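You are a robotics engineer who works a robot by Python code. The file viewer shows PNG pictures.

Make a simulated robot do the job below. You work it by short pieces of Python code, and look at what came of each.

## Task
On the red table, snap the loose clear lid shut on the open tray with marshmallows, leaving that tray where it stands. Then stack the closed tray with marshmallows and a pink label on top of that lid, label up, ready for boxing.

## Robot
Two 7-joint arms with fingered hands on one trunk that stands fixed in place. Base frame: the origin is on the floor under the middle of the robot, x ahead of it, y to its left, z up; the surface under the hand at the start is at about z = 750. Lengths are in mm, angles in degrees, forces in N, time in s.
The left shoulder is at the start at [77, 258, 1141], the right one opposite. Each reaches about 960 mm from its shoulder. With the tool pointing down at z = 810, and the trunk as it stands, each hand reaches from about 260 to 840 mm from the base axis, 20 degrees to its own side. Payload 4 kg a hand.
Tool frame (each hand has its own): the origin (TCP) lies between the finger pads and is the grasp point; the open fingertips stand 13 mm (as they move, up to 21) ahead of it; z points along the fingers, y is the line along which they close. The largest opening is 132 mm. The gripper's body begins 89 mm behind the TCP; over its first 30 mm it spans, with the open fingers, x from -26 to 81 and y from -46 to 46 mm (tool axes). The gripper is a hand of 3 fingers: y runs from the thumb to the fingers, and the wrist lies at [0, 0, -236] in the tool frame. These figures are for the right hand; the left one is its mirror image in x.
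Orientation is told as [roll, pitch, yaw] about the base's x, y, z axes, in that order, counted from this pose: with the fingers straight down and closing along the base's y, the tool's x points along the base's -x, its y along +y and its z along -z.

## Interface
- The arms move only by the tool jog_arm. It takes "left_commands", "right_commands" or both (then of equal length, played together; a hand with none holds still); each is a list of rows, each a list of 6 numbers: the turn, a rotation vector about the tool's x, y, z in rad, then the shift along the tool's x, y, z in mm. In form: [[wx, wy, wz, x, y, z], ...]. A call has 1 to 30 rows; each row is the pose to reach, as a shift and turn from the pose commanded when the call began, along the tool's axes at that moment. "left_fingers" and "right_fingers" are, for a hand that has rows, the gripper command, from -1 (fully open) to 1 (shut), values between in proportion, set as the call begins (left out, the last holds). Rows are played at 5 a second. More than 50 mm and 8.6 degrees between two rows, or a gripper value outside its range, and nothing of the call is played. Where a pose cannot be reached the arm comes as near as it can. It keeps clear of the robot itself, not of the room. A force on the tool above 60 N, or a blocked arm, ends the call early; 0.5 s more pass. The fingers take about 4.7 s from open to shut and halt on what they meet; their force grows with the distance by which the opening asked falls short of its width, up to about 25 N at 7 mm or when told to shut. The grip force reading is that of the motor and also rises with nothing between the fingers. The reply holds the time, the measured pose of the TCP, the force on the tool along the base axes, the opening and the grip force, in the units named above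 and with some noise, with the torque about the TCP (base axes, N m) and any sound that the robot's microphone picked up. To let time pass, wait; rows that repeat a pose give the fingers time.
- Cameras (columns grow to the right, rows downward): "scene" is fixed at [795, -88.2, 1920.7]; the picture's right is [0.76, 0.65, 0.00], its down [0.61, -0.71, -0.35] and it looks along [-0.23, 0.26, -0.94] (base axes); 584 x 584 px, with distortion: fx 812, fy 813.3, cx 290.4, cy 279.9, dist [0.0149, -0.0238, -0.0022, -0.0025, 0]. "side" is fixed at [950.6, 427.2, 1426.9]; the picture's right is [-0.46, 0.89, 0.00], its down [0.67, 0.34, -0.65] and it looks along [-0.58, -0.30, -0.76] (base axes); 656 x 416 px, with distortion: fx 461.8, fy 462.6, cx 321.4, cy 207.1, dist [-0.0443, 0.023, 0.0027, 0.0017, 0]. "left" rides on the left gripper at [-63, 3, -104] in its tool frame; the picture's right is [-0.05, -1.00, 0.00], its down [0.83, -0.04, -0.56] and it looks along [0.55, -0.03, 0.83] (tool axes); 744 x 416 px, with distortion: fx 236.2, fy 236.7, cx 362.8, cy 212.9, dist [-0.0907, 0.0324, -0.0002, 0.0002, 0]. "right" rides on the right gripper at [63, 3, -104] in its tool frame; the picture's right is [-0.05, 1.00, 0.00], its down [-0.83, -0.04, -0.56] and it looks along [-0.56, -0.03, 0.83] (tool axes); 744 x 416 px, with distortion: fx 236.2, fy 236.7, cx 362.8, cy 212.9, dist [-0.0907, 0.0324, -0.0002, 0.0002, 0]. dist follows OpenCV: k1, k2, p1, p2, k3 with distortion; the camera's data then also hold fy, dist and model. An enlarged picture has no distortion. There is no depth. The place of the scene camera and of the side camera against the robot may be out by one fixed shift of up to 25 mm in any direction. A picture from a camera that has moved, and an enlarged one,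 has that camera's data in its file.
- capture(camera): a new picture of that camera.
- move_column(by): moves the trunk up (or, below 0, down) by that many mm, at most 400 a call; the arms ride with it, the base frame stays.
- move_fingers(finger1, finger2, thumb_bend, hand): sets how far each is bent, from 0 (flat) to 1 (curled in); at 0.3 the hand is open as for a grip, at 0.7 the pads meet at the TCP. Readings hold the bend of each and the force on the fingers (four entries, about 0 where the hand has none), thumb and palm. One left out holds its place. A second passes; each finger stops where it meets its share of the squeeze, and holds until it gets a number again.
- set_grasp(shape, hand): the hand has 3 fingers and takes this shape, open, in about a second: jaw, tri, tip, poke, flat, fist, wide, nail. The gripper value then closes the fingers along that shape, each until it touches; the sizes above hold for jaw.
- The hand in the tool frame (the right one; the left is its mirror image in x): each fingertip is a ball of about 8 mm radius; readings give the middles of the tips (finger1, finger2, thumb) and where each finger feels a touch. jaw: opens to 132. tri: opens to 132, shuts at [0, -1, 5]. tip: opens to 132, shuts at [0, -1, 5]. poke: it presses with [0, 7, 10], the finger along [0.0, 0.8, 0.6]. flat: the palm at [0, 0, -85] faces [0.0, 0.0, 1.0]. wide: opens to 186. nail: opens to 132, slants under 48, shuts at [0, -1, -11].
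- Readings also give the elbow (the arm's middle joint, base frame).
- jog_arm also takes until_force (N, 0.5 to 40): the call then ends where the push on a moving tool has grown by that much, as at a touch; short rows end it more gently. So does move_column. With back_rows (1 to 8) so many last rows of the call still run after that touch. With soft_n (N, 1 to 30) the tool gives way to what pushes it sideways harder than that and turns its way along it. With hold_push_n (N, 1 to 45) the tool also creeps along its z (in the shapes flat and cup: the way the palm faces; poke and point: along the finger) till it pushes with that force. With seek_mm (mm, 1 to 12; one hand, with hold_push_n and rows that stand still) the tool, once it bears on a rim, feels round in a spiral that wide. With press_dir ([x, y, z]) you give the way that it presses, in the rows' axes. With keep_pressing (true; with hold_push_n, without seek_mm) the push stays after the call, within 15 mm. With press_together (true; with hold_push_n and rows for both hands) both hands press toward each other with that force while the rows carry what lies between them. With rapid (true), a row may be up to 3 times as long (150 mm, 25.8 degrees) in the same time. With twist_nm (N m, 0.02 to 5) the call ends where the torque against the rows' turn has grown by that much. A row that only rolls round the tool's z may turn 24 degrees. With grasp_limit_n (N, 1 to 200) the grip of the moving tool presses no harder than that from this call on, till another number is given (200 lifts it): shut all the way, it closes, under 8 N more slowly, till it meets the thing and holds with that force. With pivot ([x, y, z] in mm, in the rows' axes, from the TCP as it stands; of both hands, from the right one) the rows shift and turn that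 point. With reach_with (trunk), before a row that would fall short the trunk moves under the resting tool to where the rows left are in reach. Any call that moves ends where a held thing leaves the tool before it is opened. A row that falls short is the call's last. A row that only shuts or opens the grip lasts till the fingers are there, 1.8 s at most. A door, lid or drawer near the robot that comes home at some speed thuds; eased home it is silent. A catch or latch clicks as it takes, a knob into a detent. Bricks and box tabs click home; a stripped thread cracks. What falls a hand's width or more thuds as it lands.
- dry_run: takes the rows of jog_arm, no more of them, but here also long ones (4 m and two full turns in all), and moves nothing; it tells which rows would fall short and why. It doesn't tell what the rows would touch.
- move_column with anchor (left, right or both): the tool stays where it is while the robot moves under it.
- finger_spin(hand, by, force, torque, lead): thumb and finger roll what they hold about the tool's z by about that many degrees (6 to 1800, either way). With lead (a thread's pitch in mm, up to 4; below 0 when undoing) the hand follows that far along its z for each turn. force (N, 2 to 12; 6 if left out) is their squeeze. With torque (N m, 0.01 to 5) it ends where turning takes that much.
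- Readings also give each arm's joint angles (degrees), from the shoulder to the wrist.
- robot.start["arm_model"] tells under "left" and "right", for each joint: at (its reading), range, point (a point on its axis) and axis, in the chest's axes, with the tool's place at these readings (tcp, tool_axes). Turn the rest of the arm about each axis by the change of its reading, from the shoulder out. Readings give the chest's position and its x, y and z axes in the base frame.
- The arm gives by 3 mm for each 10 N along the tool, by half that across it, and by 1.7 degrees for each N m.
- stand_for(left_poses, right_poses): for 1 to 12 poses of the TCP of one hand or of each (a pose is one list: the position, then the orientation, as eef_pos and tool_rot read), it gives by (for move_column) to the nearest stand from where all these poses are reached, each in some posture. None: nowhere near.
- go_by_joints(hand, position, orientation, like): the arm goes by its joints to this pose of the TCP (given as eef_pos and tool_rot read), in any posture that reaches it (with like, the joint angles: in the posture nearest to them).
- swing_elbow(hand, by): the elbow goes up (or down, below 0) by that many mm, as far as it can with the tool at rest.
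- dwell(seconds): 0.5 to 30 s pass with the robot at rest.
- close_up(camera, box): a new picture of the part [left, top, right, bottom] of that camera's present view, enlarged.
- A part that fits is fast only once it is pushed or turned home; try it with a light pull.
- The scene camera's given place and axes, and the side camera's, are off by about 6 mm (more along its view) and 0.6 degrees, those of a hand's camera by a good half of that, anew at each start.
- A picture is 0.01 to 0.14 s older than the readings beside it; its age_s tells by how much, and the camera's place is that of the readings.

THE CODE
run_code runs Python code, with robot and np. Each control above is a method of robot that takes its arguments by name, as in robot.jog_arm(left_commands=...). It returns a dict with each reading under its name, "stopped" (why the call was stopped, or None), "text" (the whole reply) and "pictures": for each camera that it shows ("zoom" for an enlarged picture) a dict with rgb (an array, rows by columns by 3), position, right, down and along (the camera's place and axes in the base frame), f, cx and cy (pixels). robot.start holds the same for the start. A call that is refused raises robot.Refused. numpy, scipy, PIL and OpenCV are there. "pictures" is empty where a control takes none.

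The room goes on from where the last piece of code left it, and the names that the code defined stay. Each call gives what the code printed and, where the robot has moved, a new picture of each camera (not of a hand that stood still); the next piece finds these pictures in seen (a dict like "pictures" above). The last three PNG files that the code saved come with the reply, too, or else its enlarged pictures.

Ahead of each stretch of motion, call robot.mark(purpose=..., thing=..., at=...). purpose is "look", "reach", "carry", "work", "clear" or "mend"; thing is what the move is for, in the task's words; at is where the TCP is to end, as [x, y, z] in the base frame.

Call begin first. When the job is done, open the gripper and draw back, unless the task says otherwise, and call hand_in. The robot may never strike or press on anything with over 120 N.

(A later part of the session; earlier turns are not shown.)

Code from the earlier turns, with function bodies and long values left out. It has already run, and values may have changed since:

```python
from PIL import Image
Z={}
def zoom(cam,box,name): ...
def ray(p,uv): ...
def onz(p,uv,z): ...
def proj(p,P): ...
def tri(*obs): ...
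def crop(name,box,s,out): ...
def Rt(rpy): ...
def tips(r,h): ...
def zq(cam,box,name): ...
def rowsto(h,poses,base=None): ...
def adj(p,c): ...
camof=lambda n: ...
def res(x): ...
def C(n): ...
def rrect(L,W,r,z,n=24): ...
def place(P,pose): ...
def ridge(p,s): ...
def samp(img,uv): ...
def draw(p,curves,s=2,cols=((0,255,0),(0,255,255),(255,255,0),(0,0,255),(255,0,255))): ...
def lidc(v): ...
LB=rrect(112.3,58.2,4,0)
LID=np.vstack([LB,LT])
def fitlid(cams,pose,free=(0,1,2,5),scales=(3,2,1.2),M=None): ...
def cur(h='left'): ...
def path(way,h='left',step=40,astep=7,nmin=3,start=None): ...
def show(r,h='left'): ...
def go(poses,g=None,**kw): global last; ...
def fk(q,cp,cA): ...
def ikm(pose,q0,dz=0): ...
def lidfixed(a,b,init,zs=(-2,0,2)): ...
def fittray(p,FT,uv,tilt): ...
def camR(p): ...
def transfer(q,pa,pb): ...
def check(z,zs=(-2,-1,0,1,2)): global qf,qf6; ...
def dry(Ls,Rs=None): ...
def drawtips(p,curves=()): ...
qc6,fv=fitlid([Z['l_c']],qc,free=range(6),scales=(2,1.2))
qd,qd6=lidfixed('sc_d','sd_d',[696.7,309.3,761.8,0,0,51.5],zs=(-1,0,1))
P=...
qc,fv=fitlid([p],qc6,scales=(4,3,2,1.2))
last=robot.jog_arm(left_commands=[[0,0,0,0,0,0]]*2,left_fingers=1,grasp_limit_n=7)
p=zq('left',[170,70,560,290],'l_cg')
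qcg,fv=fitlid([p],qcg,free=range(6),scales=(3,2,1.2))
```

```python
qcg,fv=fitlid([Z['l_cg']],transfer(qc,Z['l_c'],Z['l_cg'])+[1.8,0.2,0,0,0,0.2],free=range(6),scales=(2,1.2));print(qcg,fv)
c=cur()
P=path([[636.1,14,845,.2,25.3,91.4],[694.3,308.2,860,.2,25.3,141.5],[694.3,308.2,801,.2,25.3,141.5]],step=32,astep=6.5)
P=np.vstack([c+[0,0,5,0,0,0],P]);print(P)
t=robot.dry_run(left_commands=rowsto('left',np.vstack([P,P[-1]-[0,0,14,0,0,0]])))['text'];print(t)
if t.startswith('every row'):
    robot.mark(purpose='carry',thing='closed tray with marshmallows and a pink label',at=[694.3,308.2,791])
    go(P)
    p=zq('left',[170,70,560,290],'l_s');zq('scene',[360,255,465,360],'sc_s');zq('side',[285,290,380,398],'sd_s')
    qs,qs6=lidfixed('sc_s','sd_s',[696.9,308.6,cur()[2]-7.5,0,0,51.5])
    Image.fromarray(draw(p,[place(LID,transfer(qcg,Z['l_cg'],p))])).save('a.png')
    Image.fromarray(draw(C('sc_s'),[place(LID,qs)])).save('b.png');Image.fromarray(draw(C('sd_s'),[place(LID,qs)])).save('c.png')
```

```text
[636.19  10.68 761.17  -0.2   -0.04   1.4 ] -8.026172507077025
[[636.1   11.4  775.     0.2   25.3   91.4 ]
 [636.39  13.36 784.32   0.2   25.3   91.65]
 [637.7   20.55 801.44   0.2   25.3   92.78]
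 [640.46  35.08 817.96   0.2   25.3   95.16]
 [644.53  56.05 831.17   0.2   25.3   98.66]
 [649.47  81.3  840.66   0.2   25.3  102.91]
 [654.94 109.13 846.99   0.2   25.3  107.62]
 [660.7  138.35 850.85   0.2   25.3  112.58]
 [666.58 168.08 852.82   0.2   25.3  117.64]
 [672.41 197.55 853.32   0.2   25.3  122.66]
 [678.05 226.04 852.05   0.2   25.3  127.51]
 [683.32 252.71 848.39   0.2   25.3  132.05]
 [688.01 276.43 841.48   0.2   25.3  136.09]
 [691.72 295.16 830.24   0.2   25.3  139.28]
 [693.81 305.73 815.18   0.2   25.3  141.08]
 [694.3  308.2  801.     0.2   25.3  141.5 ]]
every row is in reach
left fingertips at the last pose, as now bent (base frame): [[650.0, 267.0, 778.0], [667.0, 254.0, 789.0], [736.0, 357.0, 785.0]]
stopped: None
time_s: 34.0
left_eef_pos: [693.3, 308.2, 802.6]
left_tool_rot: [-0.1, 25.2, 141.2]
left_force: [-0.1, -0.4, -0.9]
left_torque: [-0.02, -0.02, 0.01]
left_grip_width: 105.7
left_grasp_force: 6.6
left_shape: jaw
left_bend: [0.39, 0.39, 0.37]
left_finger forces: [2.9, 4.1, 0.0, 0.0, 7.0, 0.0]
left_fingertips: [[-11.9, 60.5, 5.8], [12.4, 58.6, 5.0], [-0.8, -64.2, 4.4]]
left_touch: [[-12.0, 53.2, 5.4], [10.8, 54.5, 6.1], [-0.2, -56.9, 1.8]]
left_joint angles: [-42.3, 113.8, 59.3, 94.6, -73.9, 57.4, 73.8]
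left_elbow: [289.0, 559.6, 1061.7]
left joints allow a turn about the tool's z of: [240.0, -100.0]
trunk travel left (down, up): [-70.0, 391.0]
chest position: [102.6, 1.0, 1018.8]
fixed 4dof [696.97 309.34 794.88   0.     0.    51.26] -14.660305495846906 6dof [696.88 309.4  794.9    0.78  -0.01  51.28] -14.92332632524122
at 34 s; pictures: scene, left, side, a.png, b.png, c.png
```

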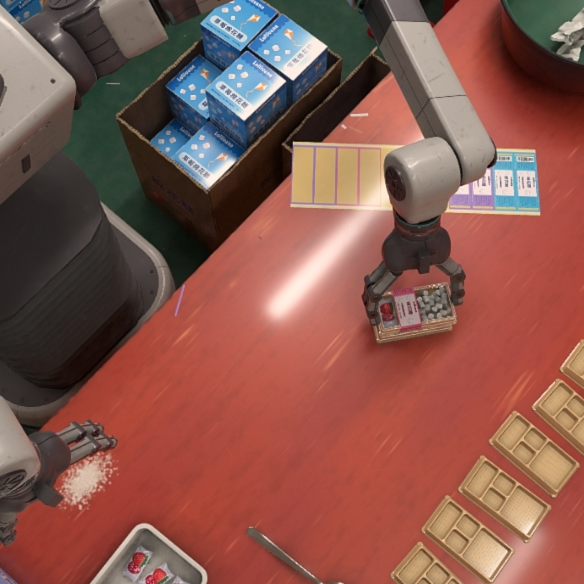

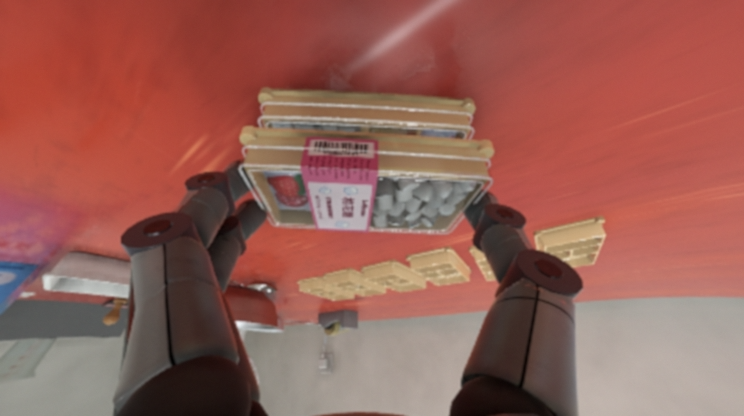

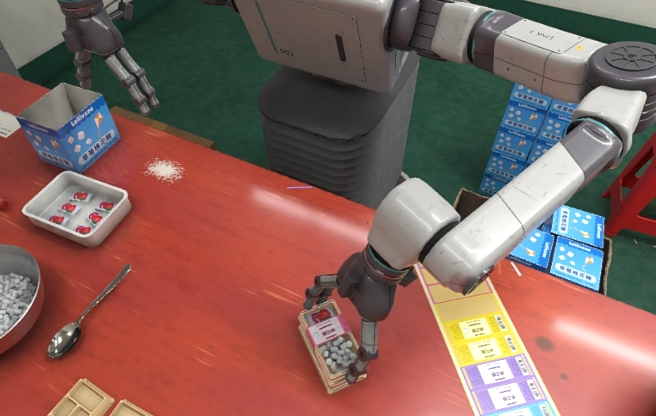

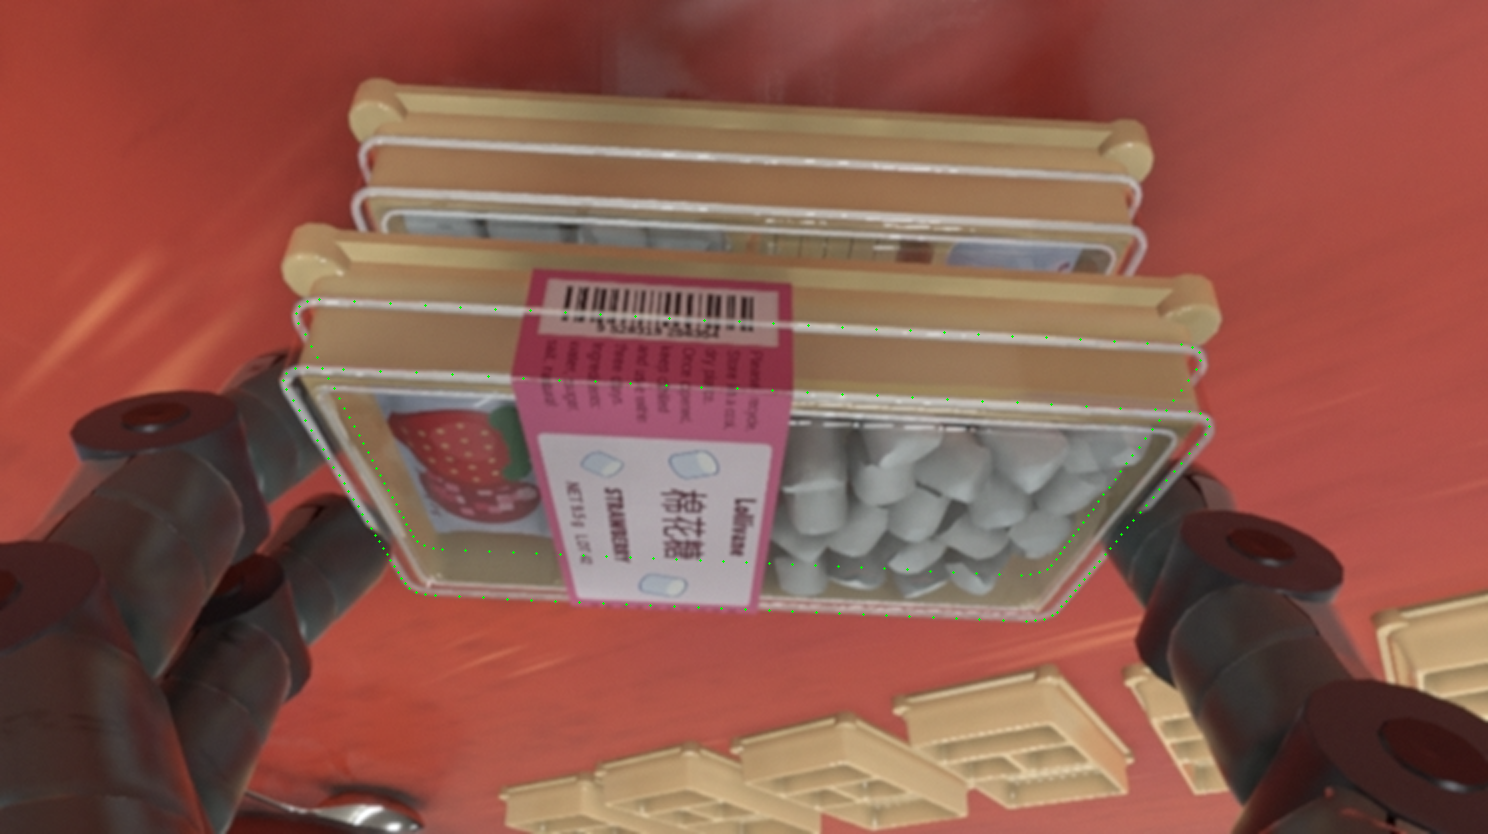

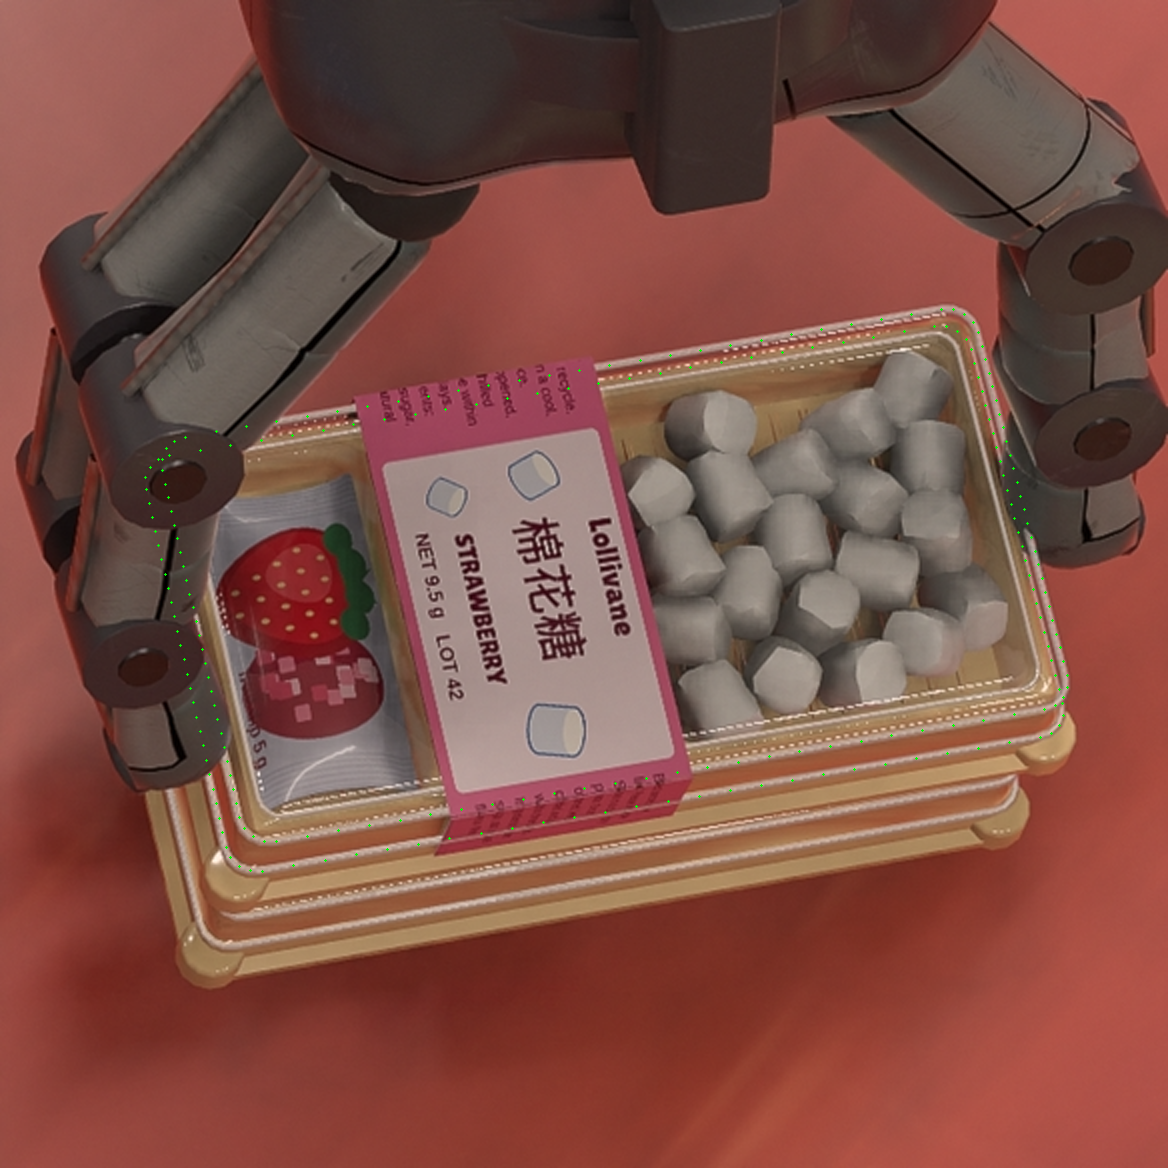

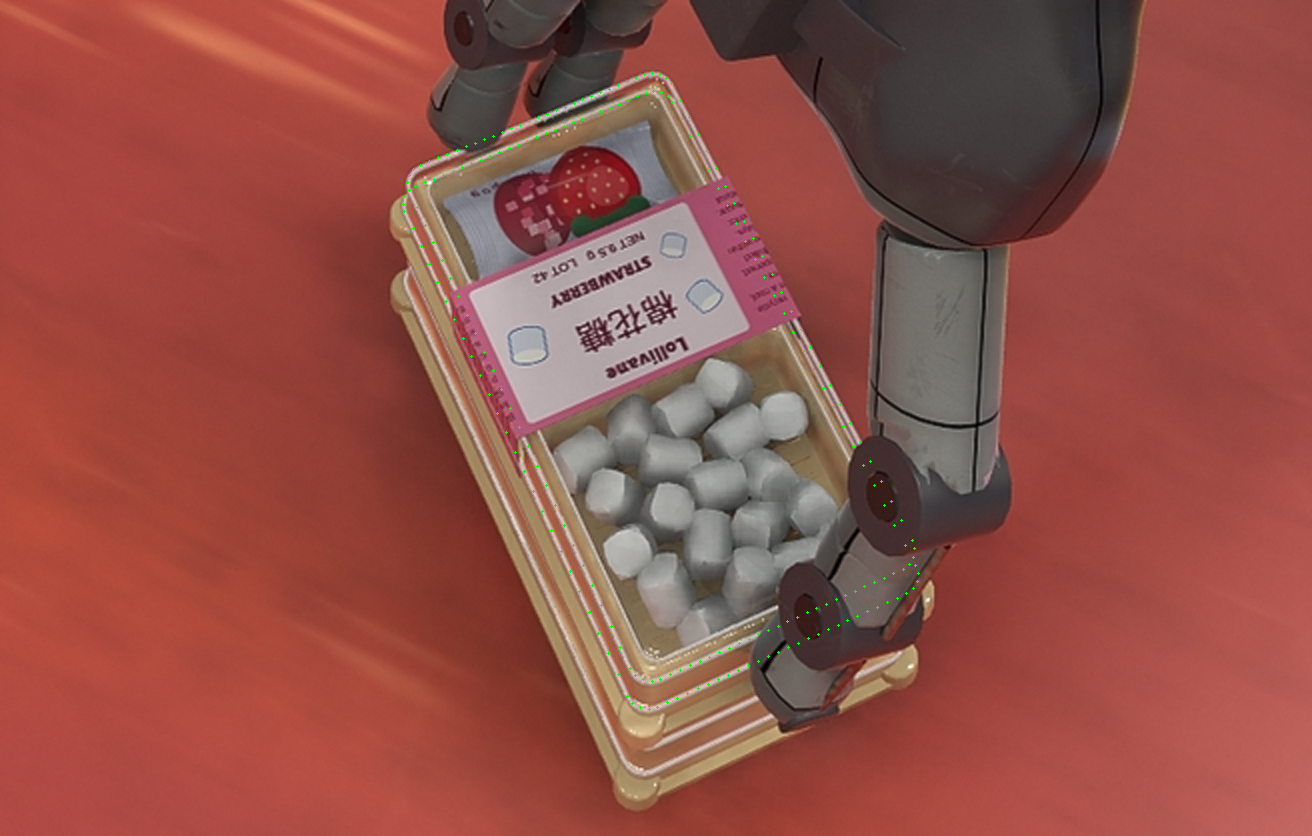

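```python
c=cur()
P=[c+[0,-.7*a,-z,0,1.0*a,.3*a] for z,a in [(2.5,.4),(6,.8),(8.5,1),(10,1),(10.8,1),(11.5,1),(12.2,1),(12.9,1),(13.6,1),(14.3,1),(15,1)]]
go(P,until_force=2.5)
p=zq('left',[170,70,560,290],'l_s');zq('scene',[360,255,465,360],'sc_s');zq('side',[285,290,380,398],'sd_s')
qs,qs6=lidfixed('sc_s','sd_s',[696.9,308.6,cur()[2]-7.7,0,0,51.5],zs=(-1,0,1))
Image.fromarray(draw(p,[])).save('a.png')
Image.fromarray(draw(C('sd_s'),[place(LID,qs)])).save('c.png')
```

```text
stopped: stopped in row 10 (left hand): the force on the tool changed by as much as was asked; the commanded pose now lies on the row's line, as far along as the tool got
time_s: 36.6
left_eef_pos: [694.2, 307.9, 790.0]
left_tool_rot: [0.3, 25.9, 141.8]
left_force: [-0.5, 0.3, 1.0]
left_torque: [0.02, 0.03, -0.03]
left_grip_width: 105.3
left_grasp_force: 6.6
left_shape: jaw
left_bend: [0.39, 0.39, 0.38]
left_finger forces: [2.6, 4.1, 0.1, 0.1, 6.6, 0.0]
left_fingertips: [[-12.4, 58.8, 6.0], [12.4, 58.6, 5.0], [-0.8, -64.2, 4.4]]
left_touch: [[-11.6, 51.9, 6.5], [10.7, 52.6, 5.7], [0.4, -58.1, 2.8]]
left_joint angles: [-43.3, 113.7, 58.4, 94.9, -74.1, 55.0, 74.1]
left_elbow: [287.5, 558.8, 1056.0]
left joints allow a turn about the tool's z of: [240.0, -100.0]
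trunk travel left (down, up): [-70.0, 391.0]
chest position: [102.5, 1.0, 1018.8]
stopped in row 10 (left hand): the force on the tool changed by as much as was asked; the commanded pose now lies on the row's line, as far along as the tool got
fixed 4dof [697.43 308.52 782.61   0.     0.    51.72] -14.892418357991154 6dof [697.68 308.35 782.49  -1.47   0.26  51.76] -14.808424325375114
at 37 s; pictures: scene, left, side, a.png, c.png
```

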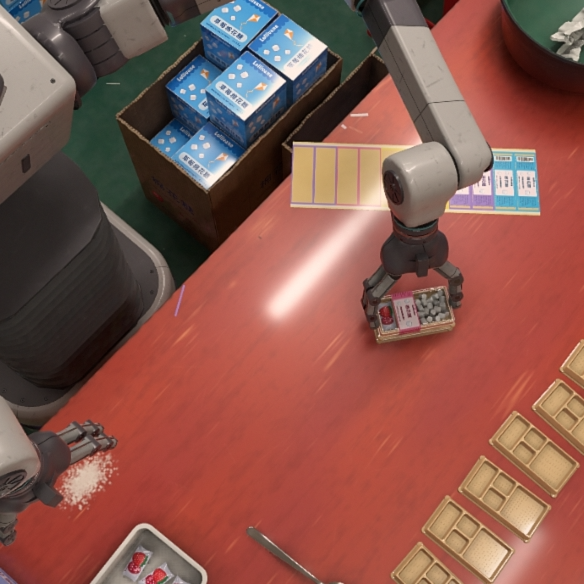

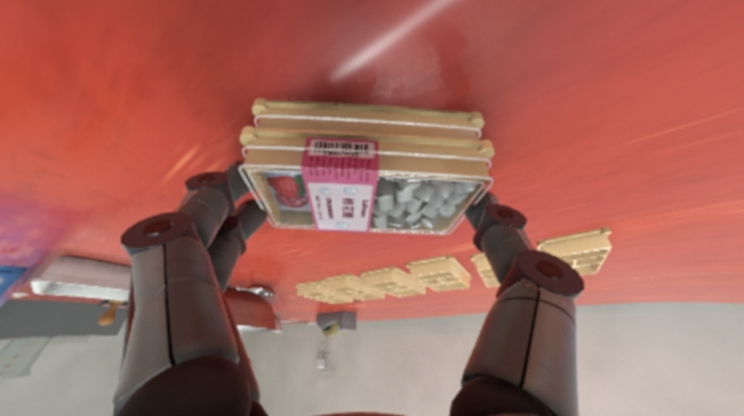

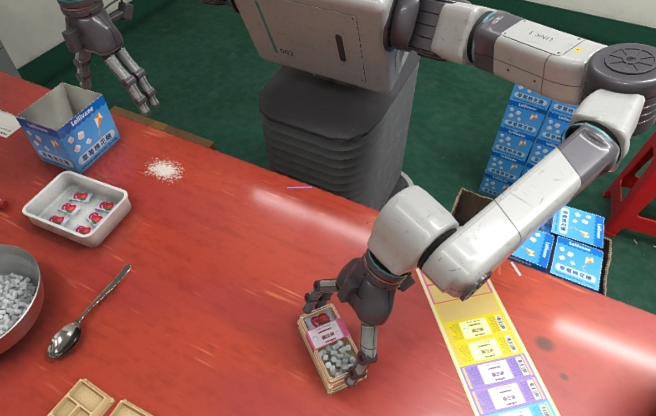

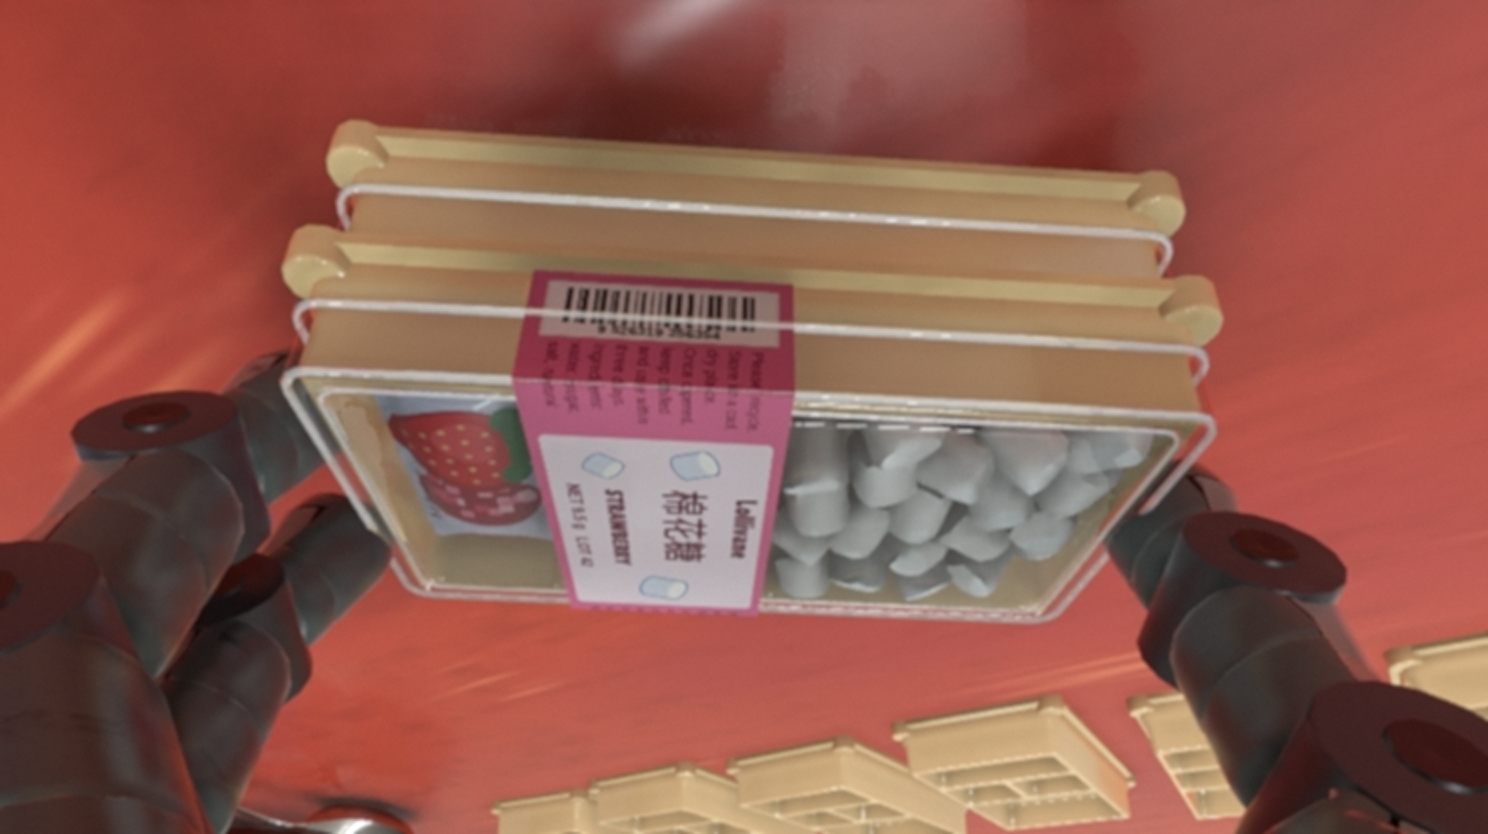

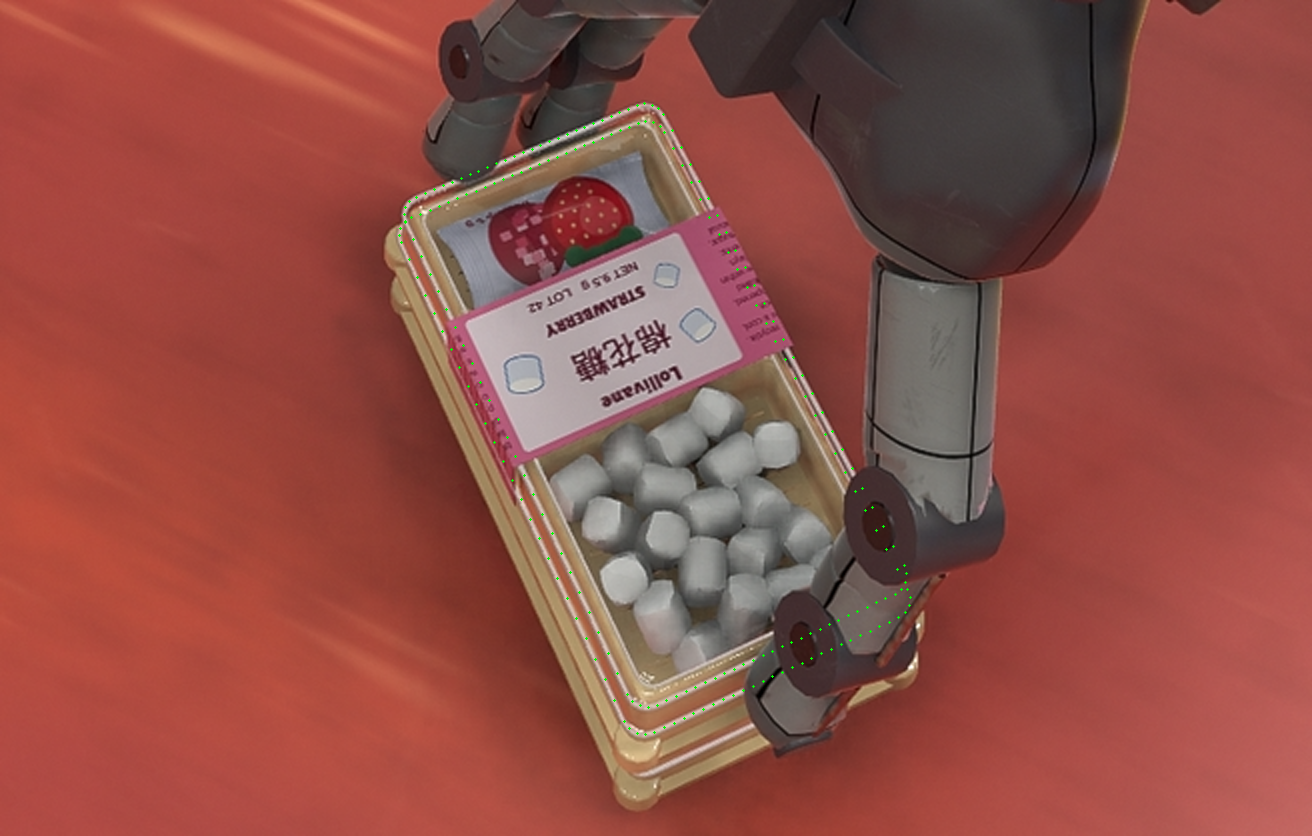

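```python
robot.mark(purpose='clear',thing='closed tray with marshmallows and a pink label',at=[653,340,898])
last=robot.jog_arm(left_commands=[[0,0,0,0,0,0]],left_fingers=-1);show(last)
if last['left_grip_width']>126:
    last=robot.jog_arm(left_commands=[[0,0,0,0,0,-z] for z in (8,24,50,80,105,120)]);show(last)
zq('scene',[360,255,465,360],'sc_s');zq('side',[285,290,380,398],'sd_s');p=zq('left',[270,60,460,170],'l_e')
qs,qs6=lidfixed('sc_s','sd_s',[697.3,308.6,782.6,0,0,51.6],zs=(-1,0,1))
Image.fromarray(draw(p,[])).save('a.png')
Image.fromarray(draw(C('sc_s'),[place(LID,qs),place(LB,qd)])).save('b.png');Image.fromarray(draw(C('sd_s'),[place(LID,qs),place(LB,qd)])).save('c.png')
```

```text
stopped: None
time_s: 38.0
left_eef_pos: [694.4, 307.8, 789.8]
left_tool_rot: [0.3, 25.9, 141.8]
left_force: [0.2, 0.1, -0.4]
left_mean force: [-0.17, 0.03, 0.42]
left_torque: [0.0, -0.01, 0.01]
left_grip_width: 131.1
left_grasp_force: 0.0
left_shape: jaw
left_bend: [0.3, 0.29, 0.31]
left_finger forces: [0.0, 0.0, 0.0, 0.1, 0.0, 0.0]
left_fingertips: [[-11.9, 73.4, 3.9], [12.3, 75.4, 4.7], [-0.2, -75.2, 4.2]]
left_joint angles: [-43.3, 113.7, 58.4, 94.9, -74.1, 55.0, 74.1]
left_elbow: [284.3, 558.6, 1056.4]
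left joints allow a turn about the tool's z of: [240.0, -100.0]
trunk travel left (down, up): [-70.0, 391.0]
chest position: [102.6, 1.0, 1018.8]
stopped: None
time_s: 39.6
left_eef_pos: [653.3, 342.1, 897.6]
left_tool_rot: [0.1, 26.2, 141.8]
left_force: [0.6, -1.2, 0.6]
left_torque: [0.0, 0.0, 0.03]
left_grip_width: 131.1
left_grasp_force: 0.0
left_shape: jaw
left_bend: [0.3, 0.29, 0.31]
left_finger forces: [0.1, 0.1, 0.1, 0.0, 0.1, 0.0]
left_fingertips: [[-11.8, 74.5, 5.2], [11.6, 74.3, 5.0], [-0.2, -75.2, 4.2]]
left_joint angles: [-29.6, 105.6, 60.0, 99.1, -72.2, 70.0, 73.3]
left_elbow: [234.9, 577.4, 1066.1]
left joints allow a turn about the tool's z of: [240.0, -100.0]
trunk travel left (down, up): [-70.0, 391.0]
chest position: [102.3, 1.2, 1018.8]
fixed 4dof [697.54 308.46 782.5    0.     0.    51.68] -21.331279973090126 6dof [697.63 308.48 782.52  -0.41   0.26  51.79] -21.511169951156944
at 40 s; pictures: scene, left, side, a.png, b.png, c.png
```

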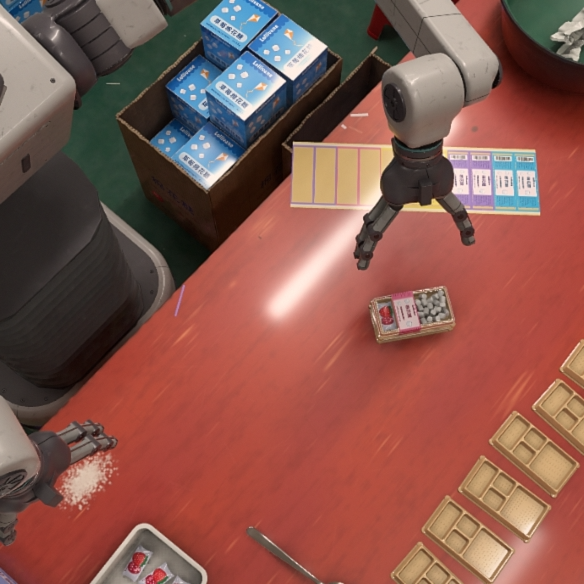

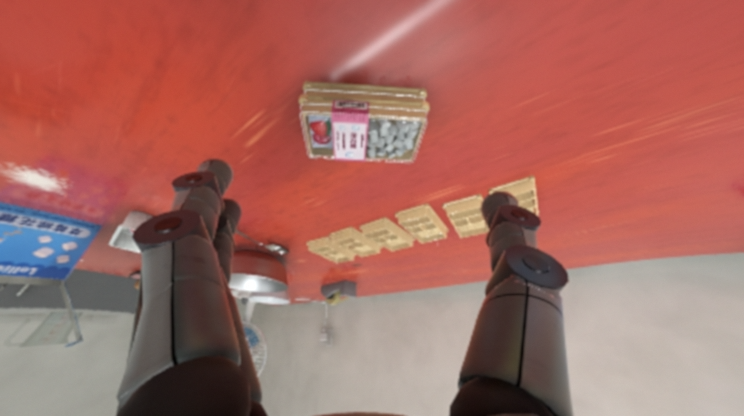

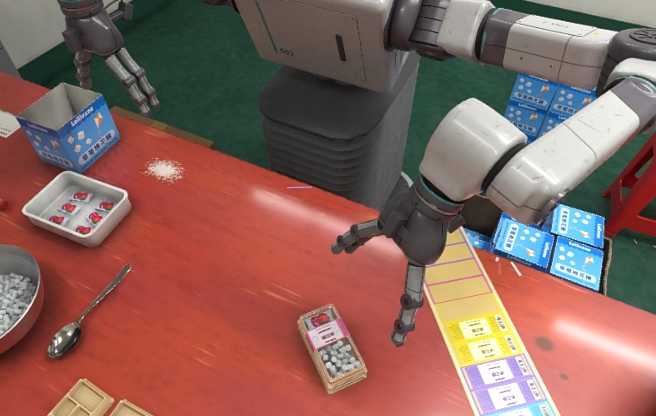

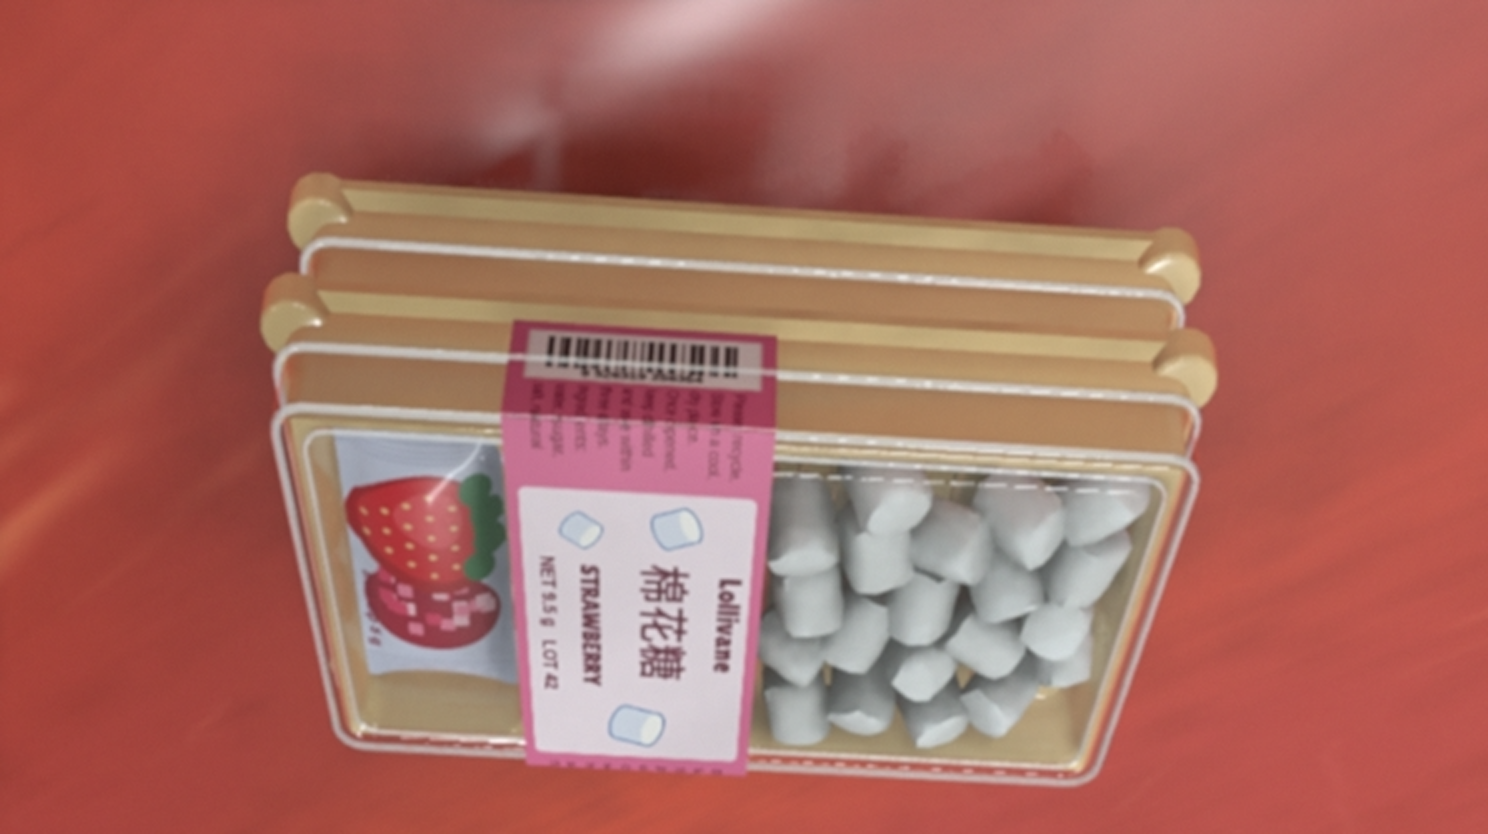

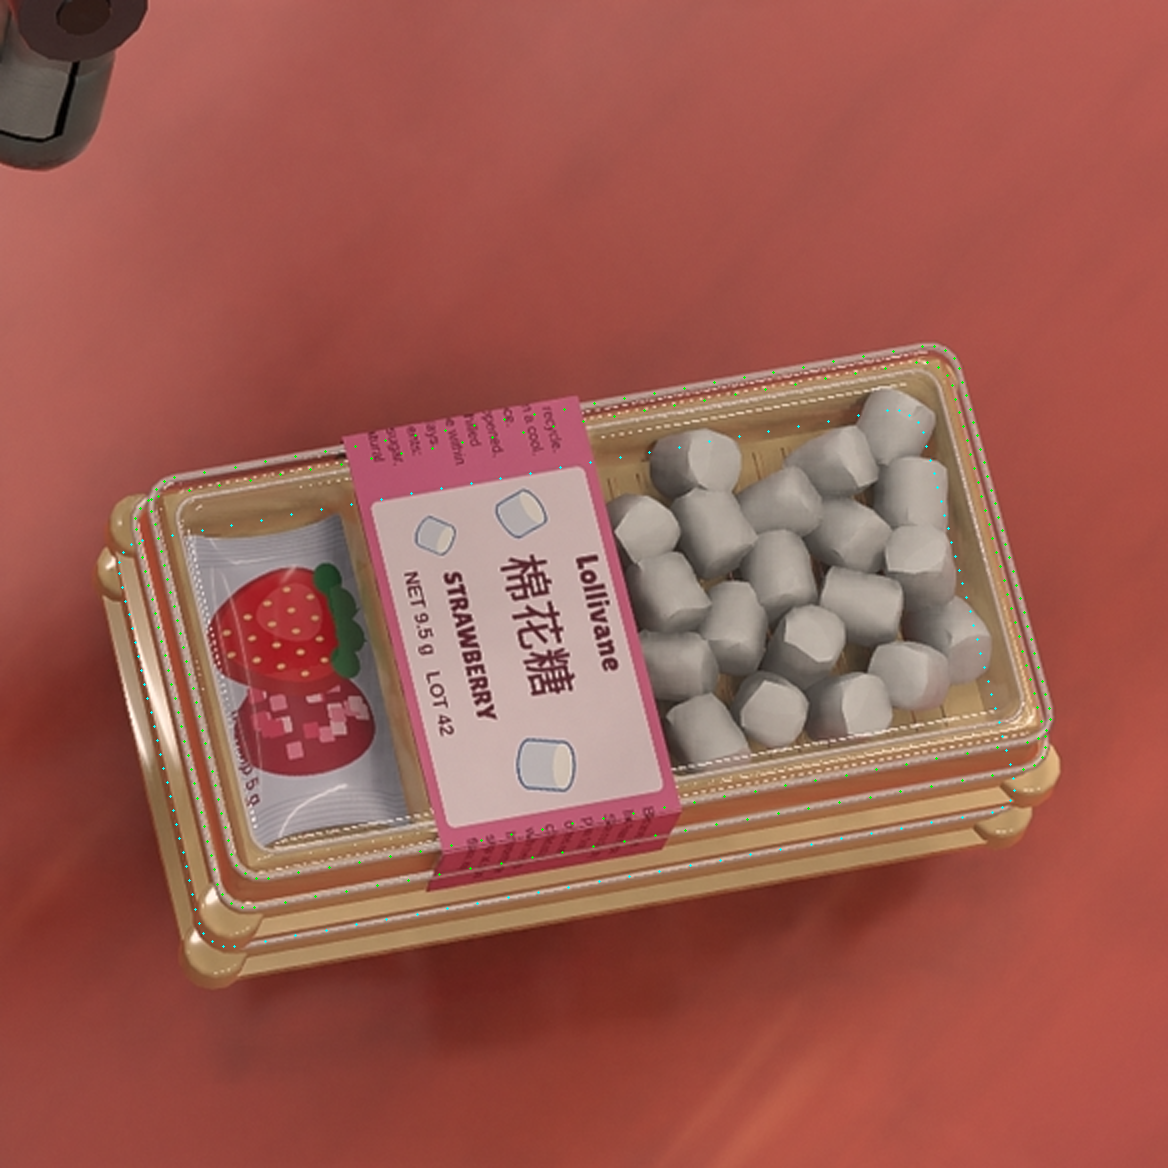

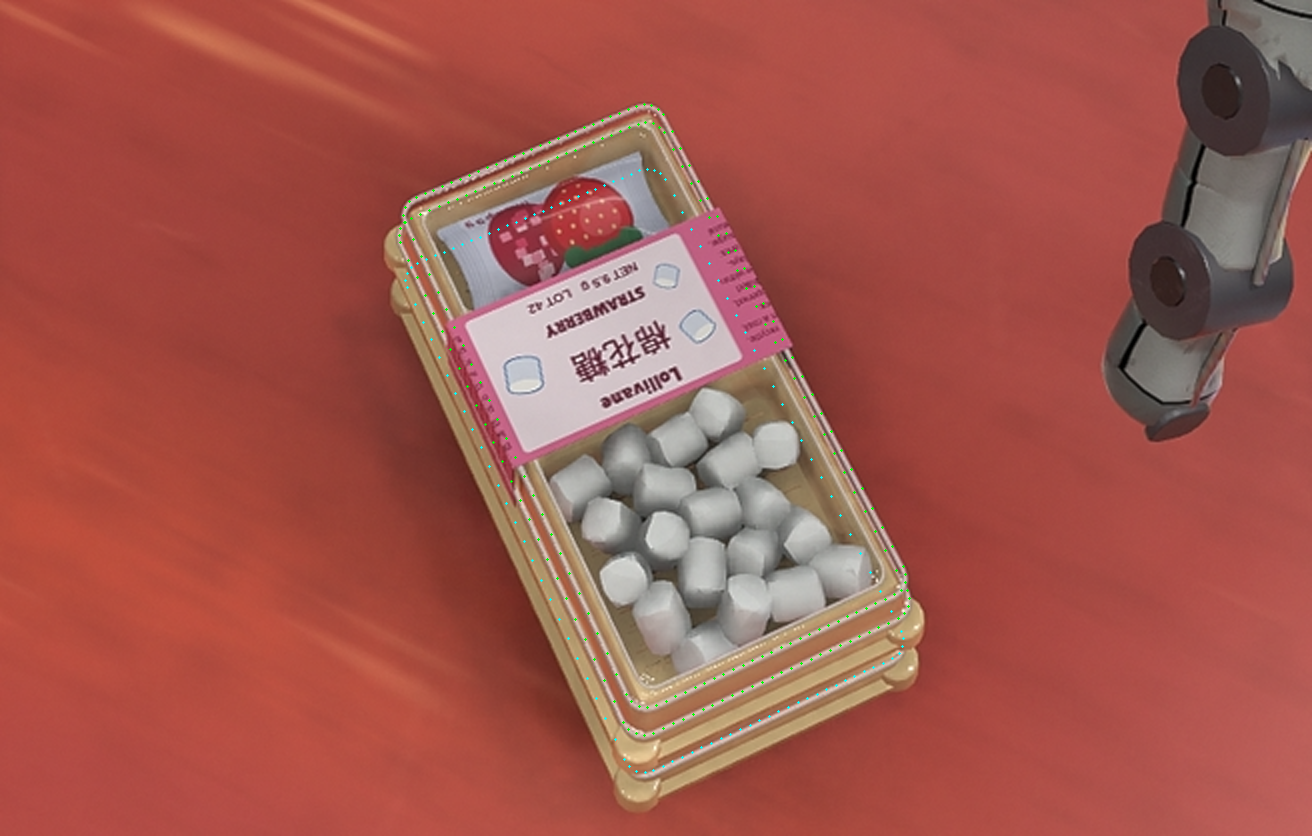

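Request:
hand_in()

```text
Handed in.
```

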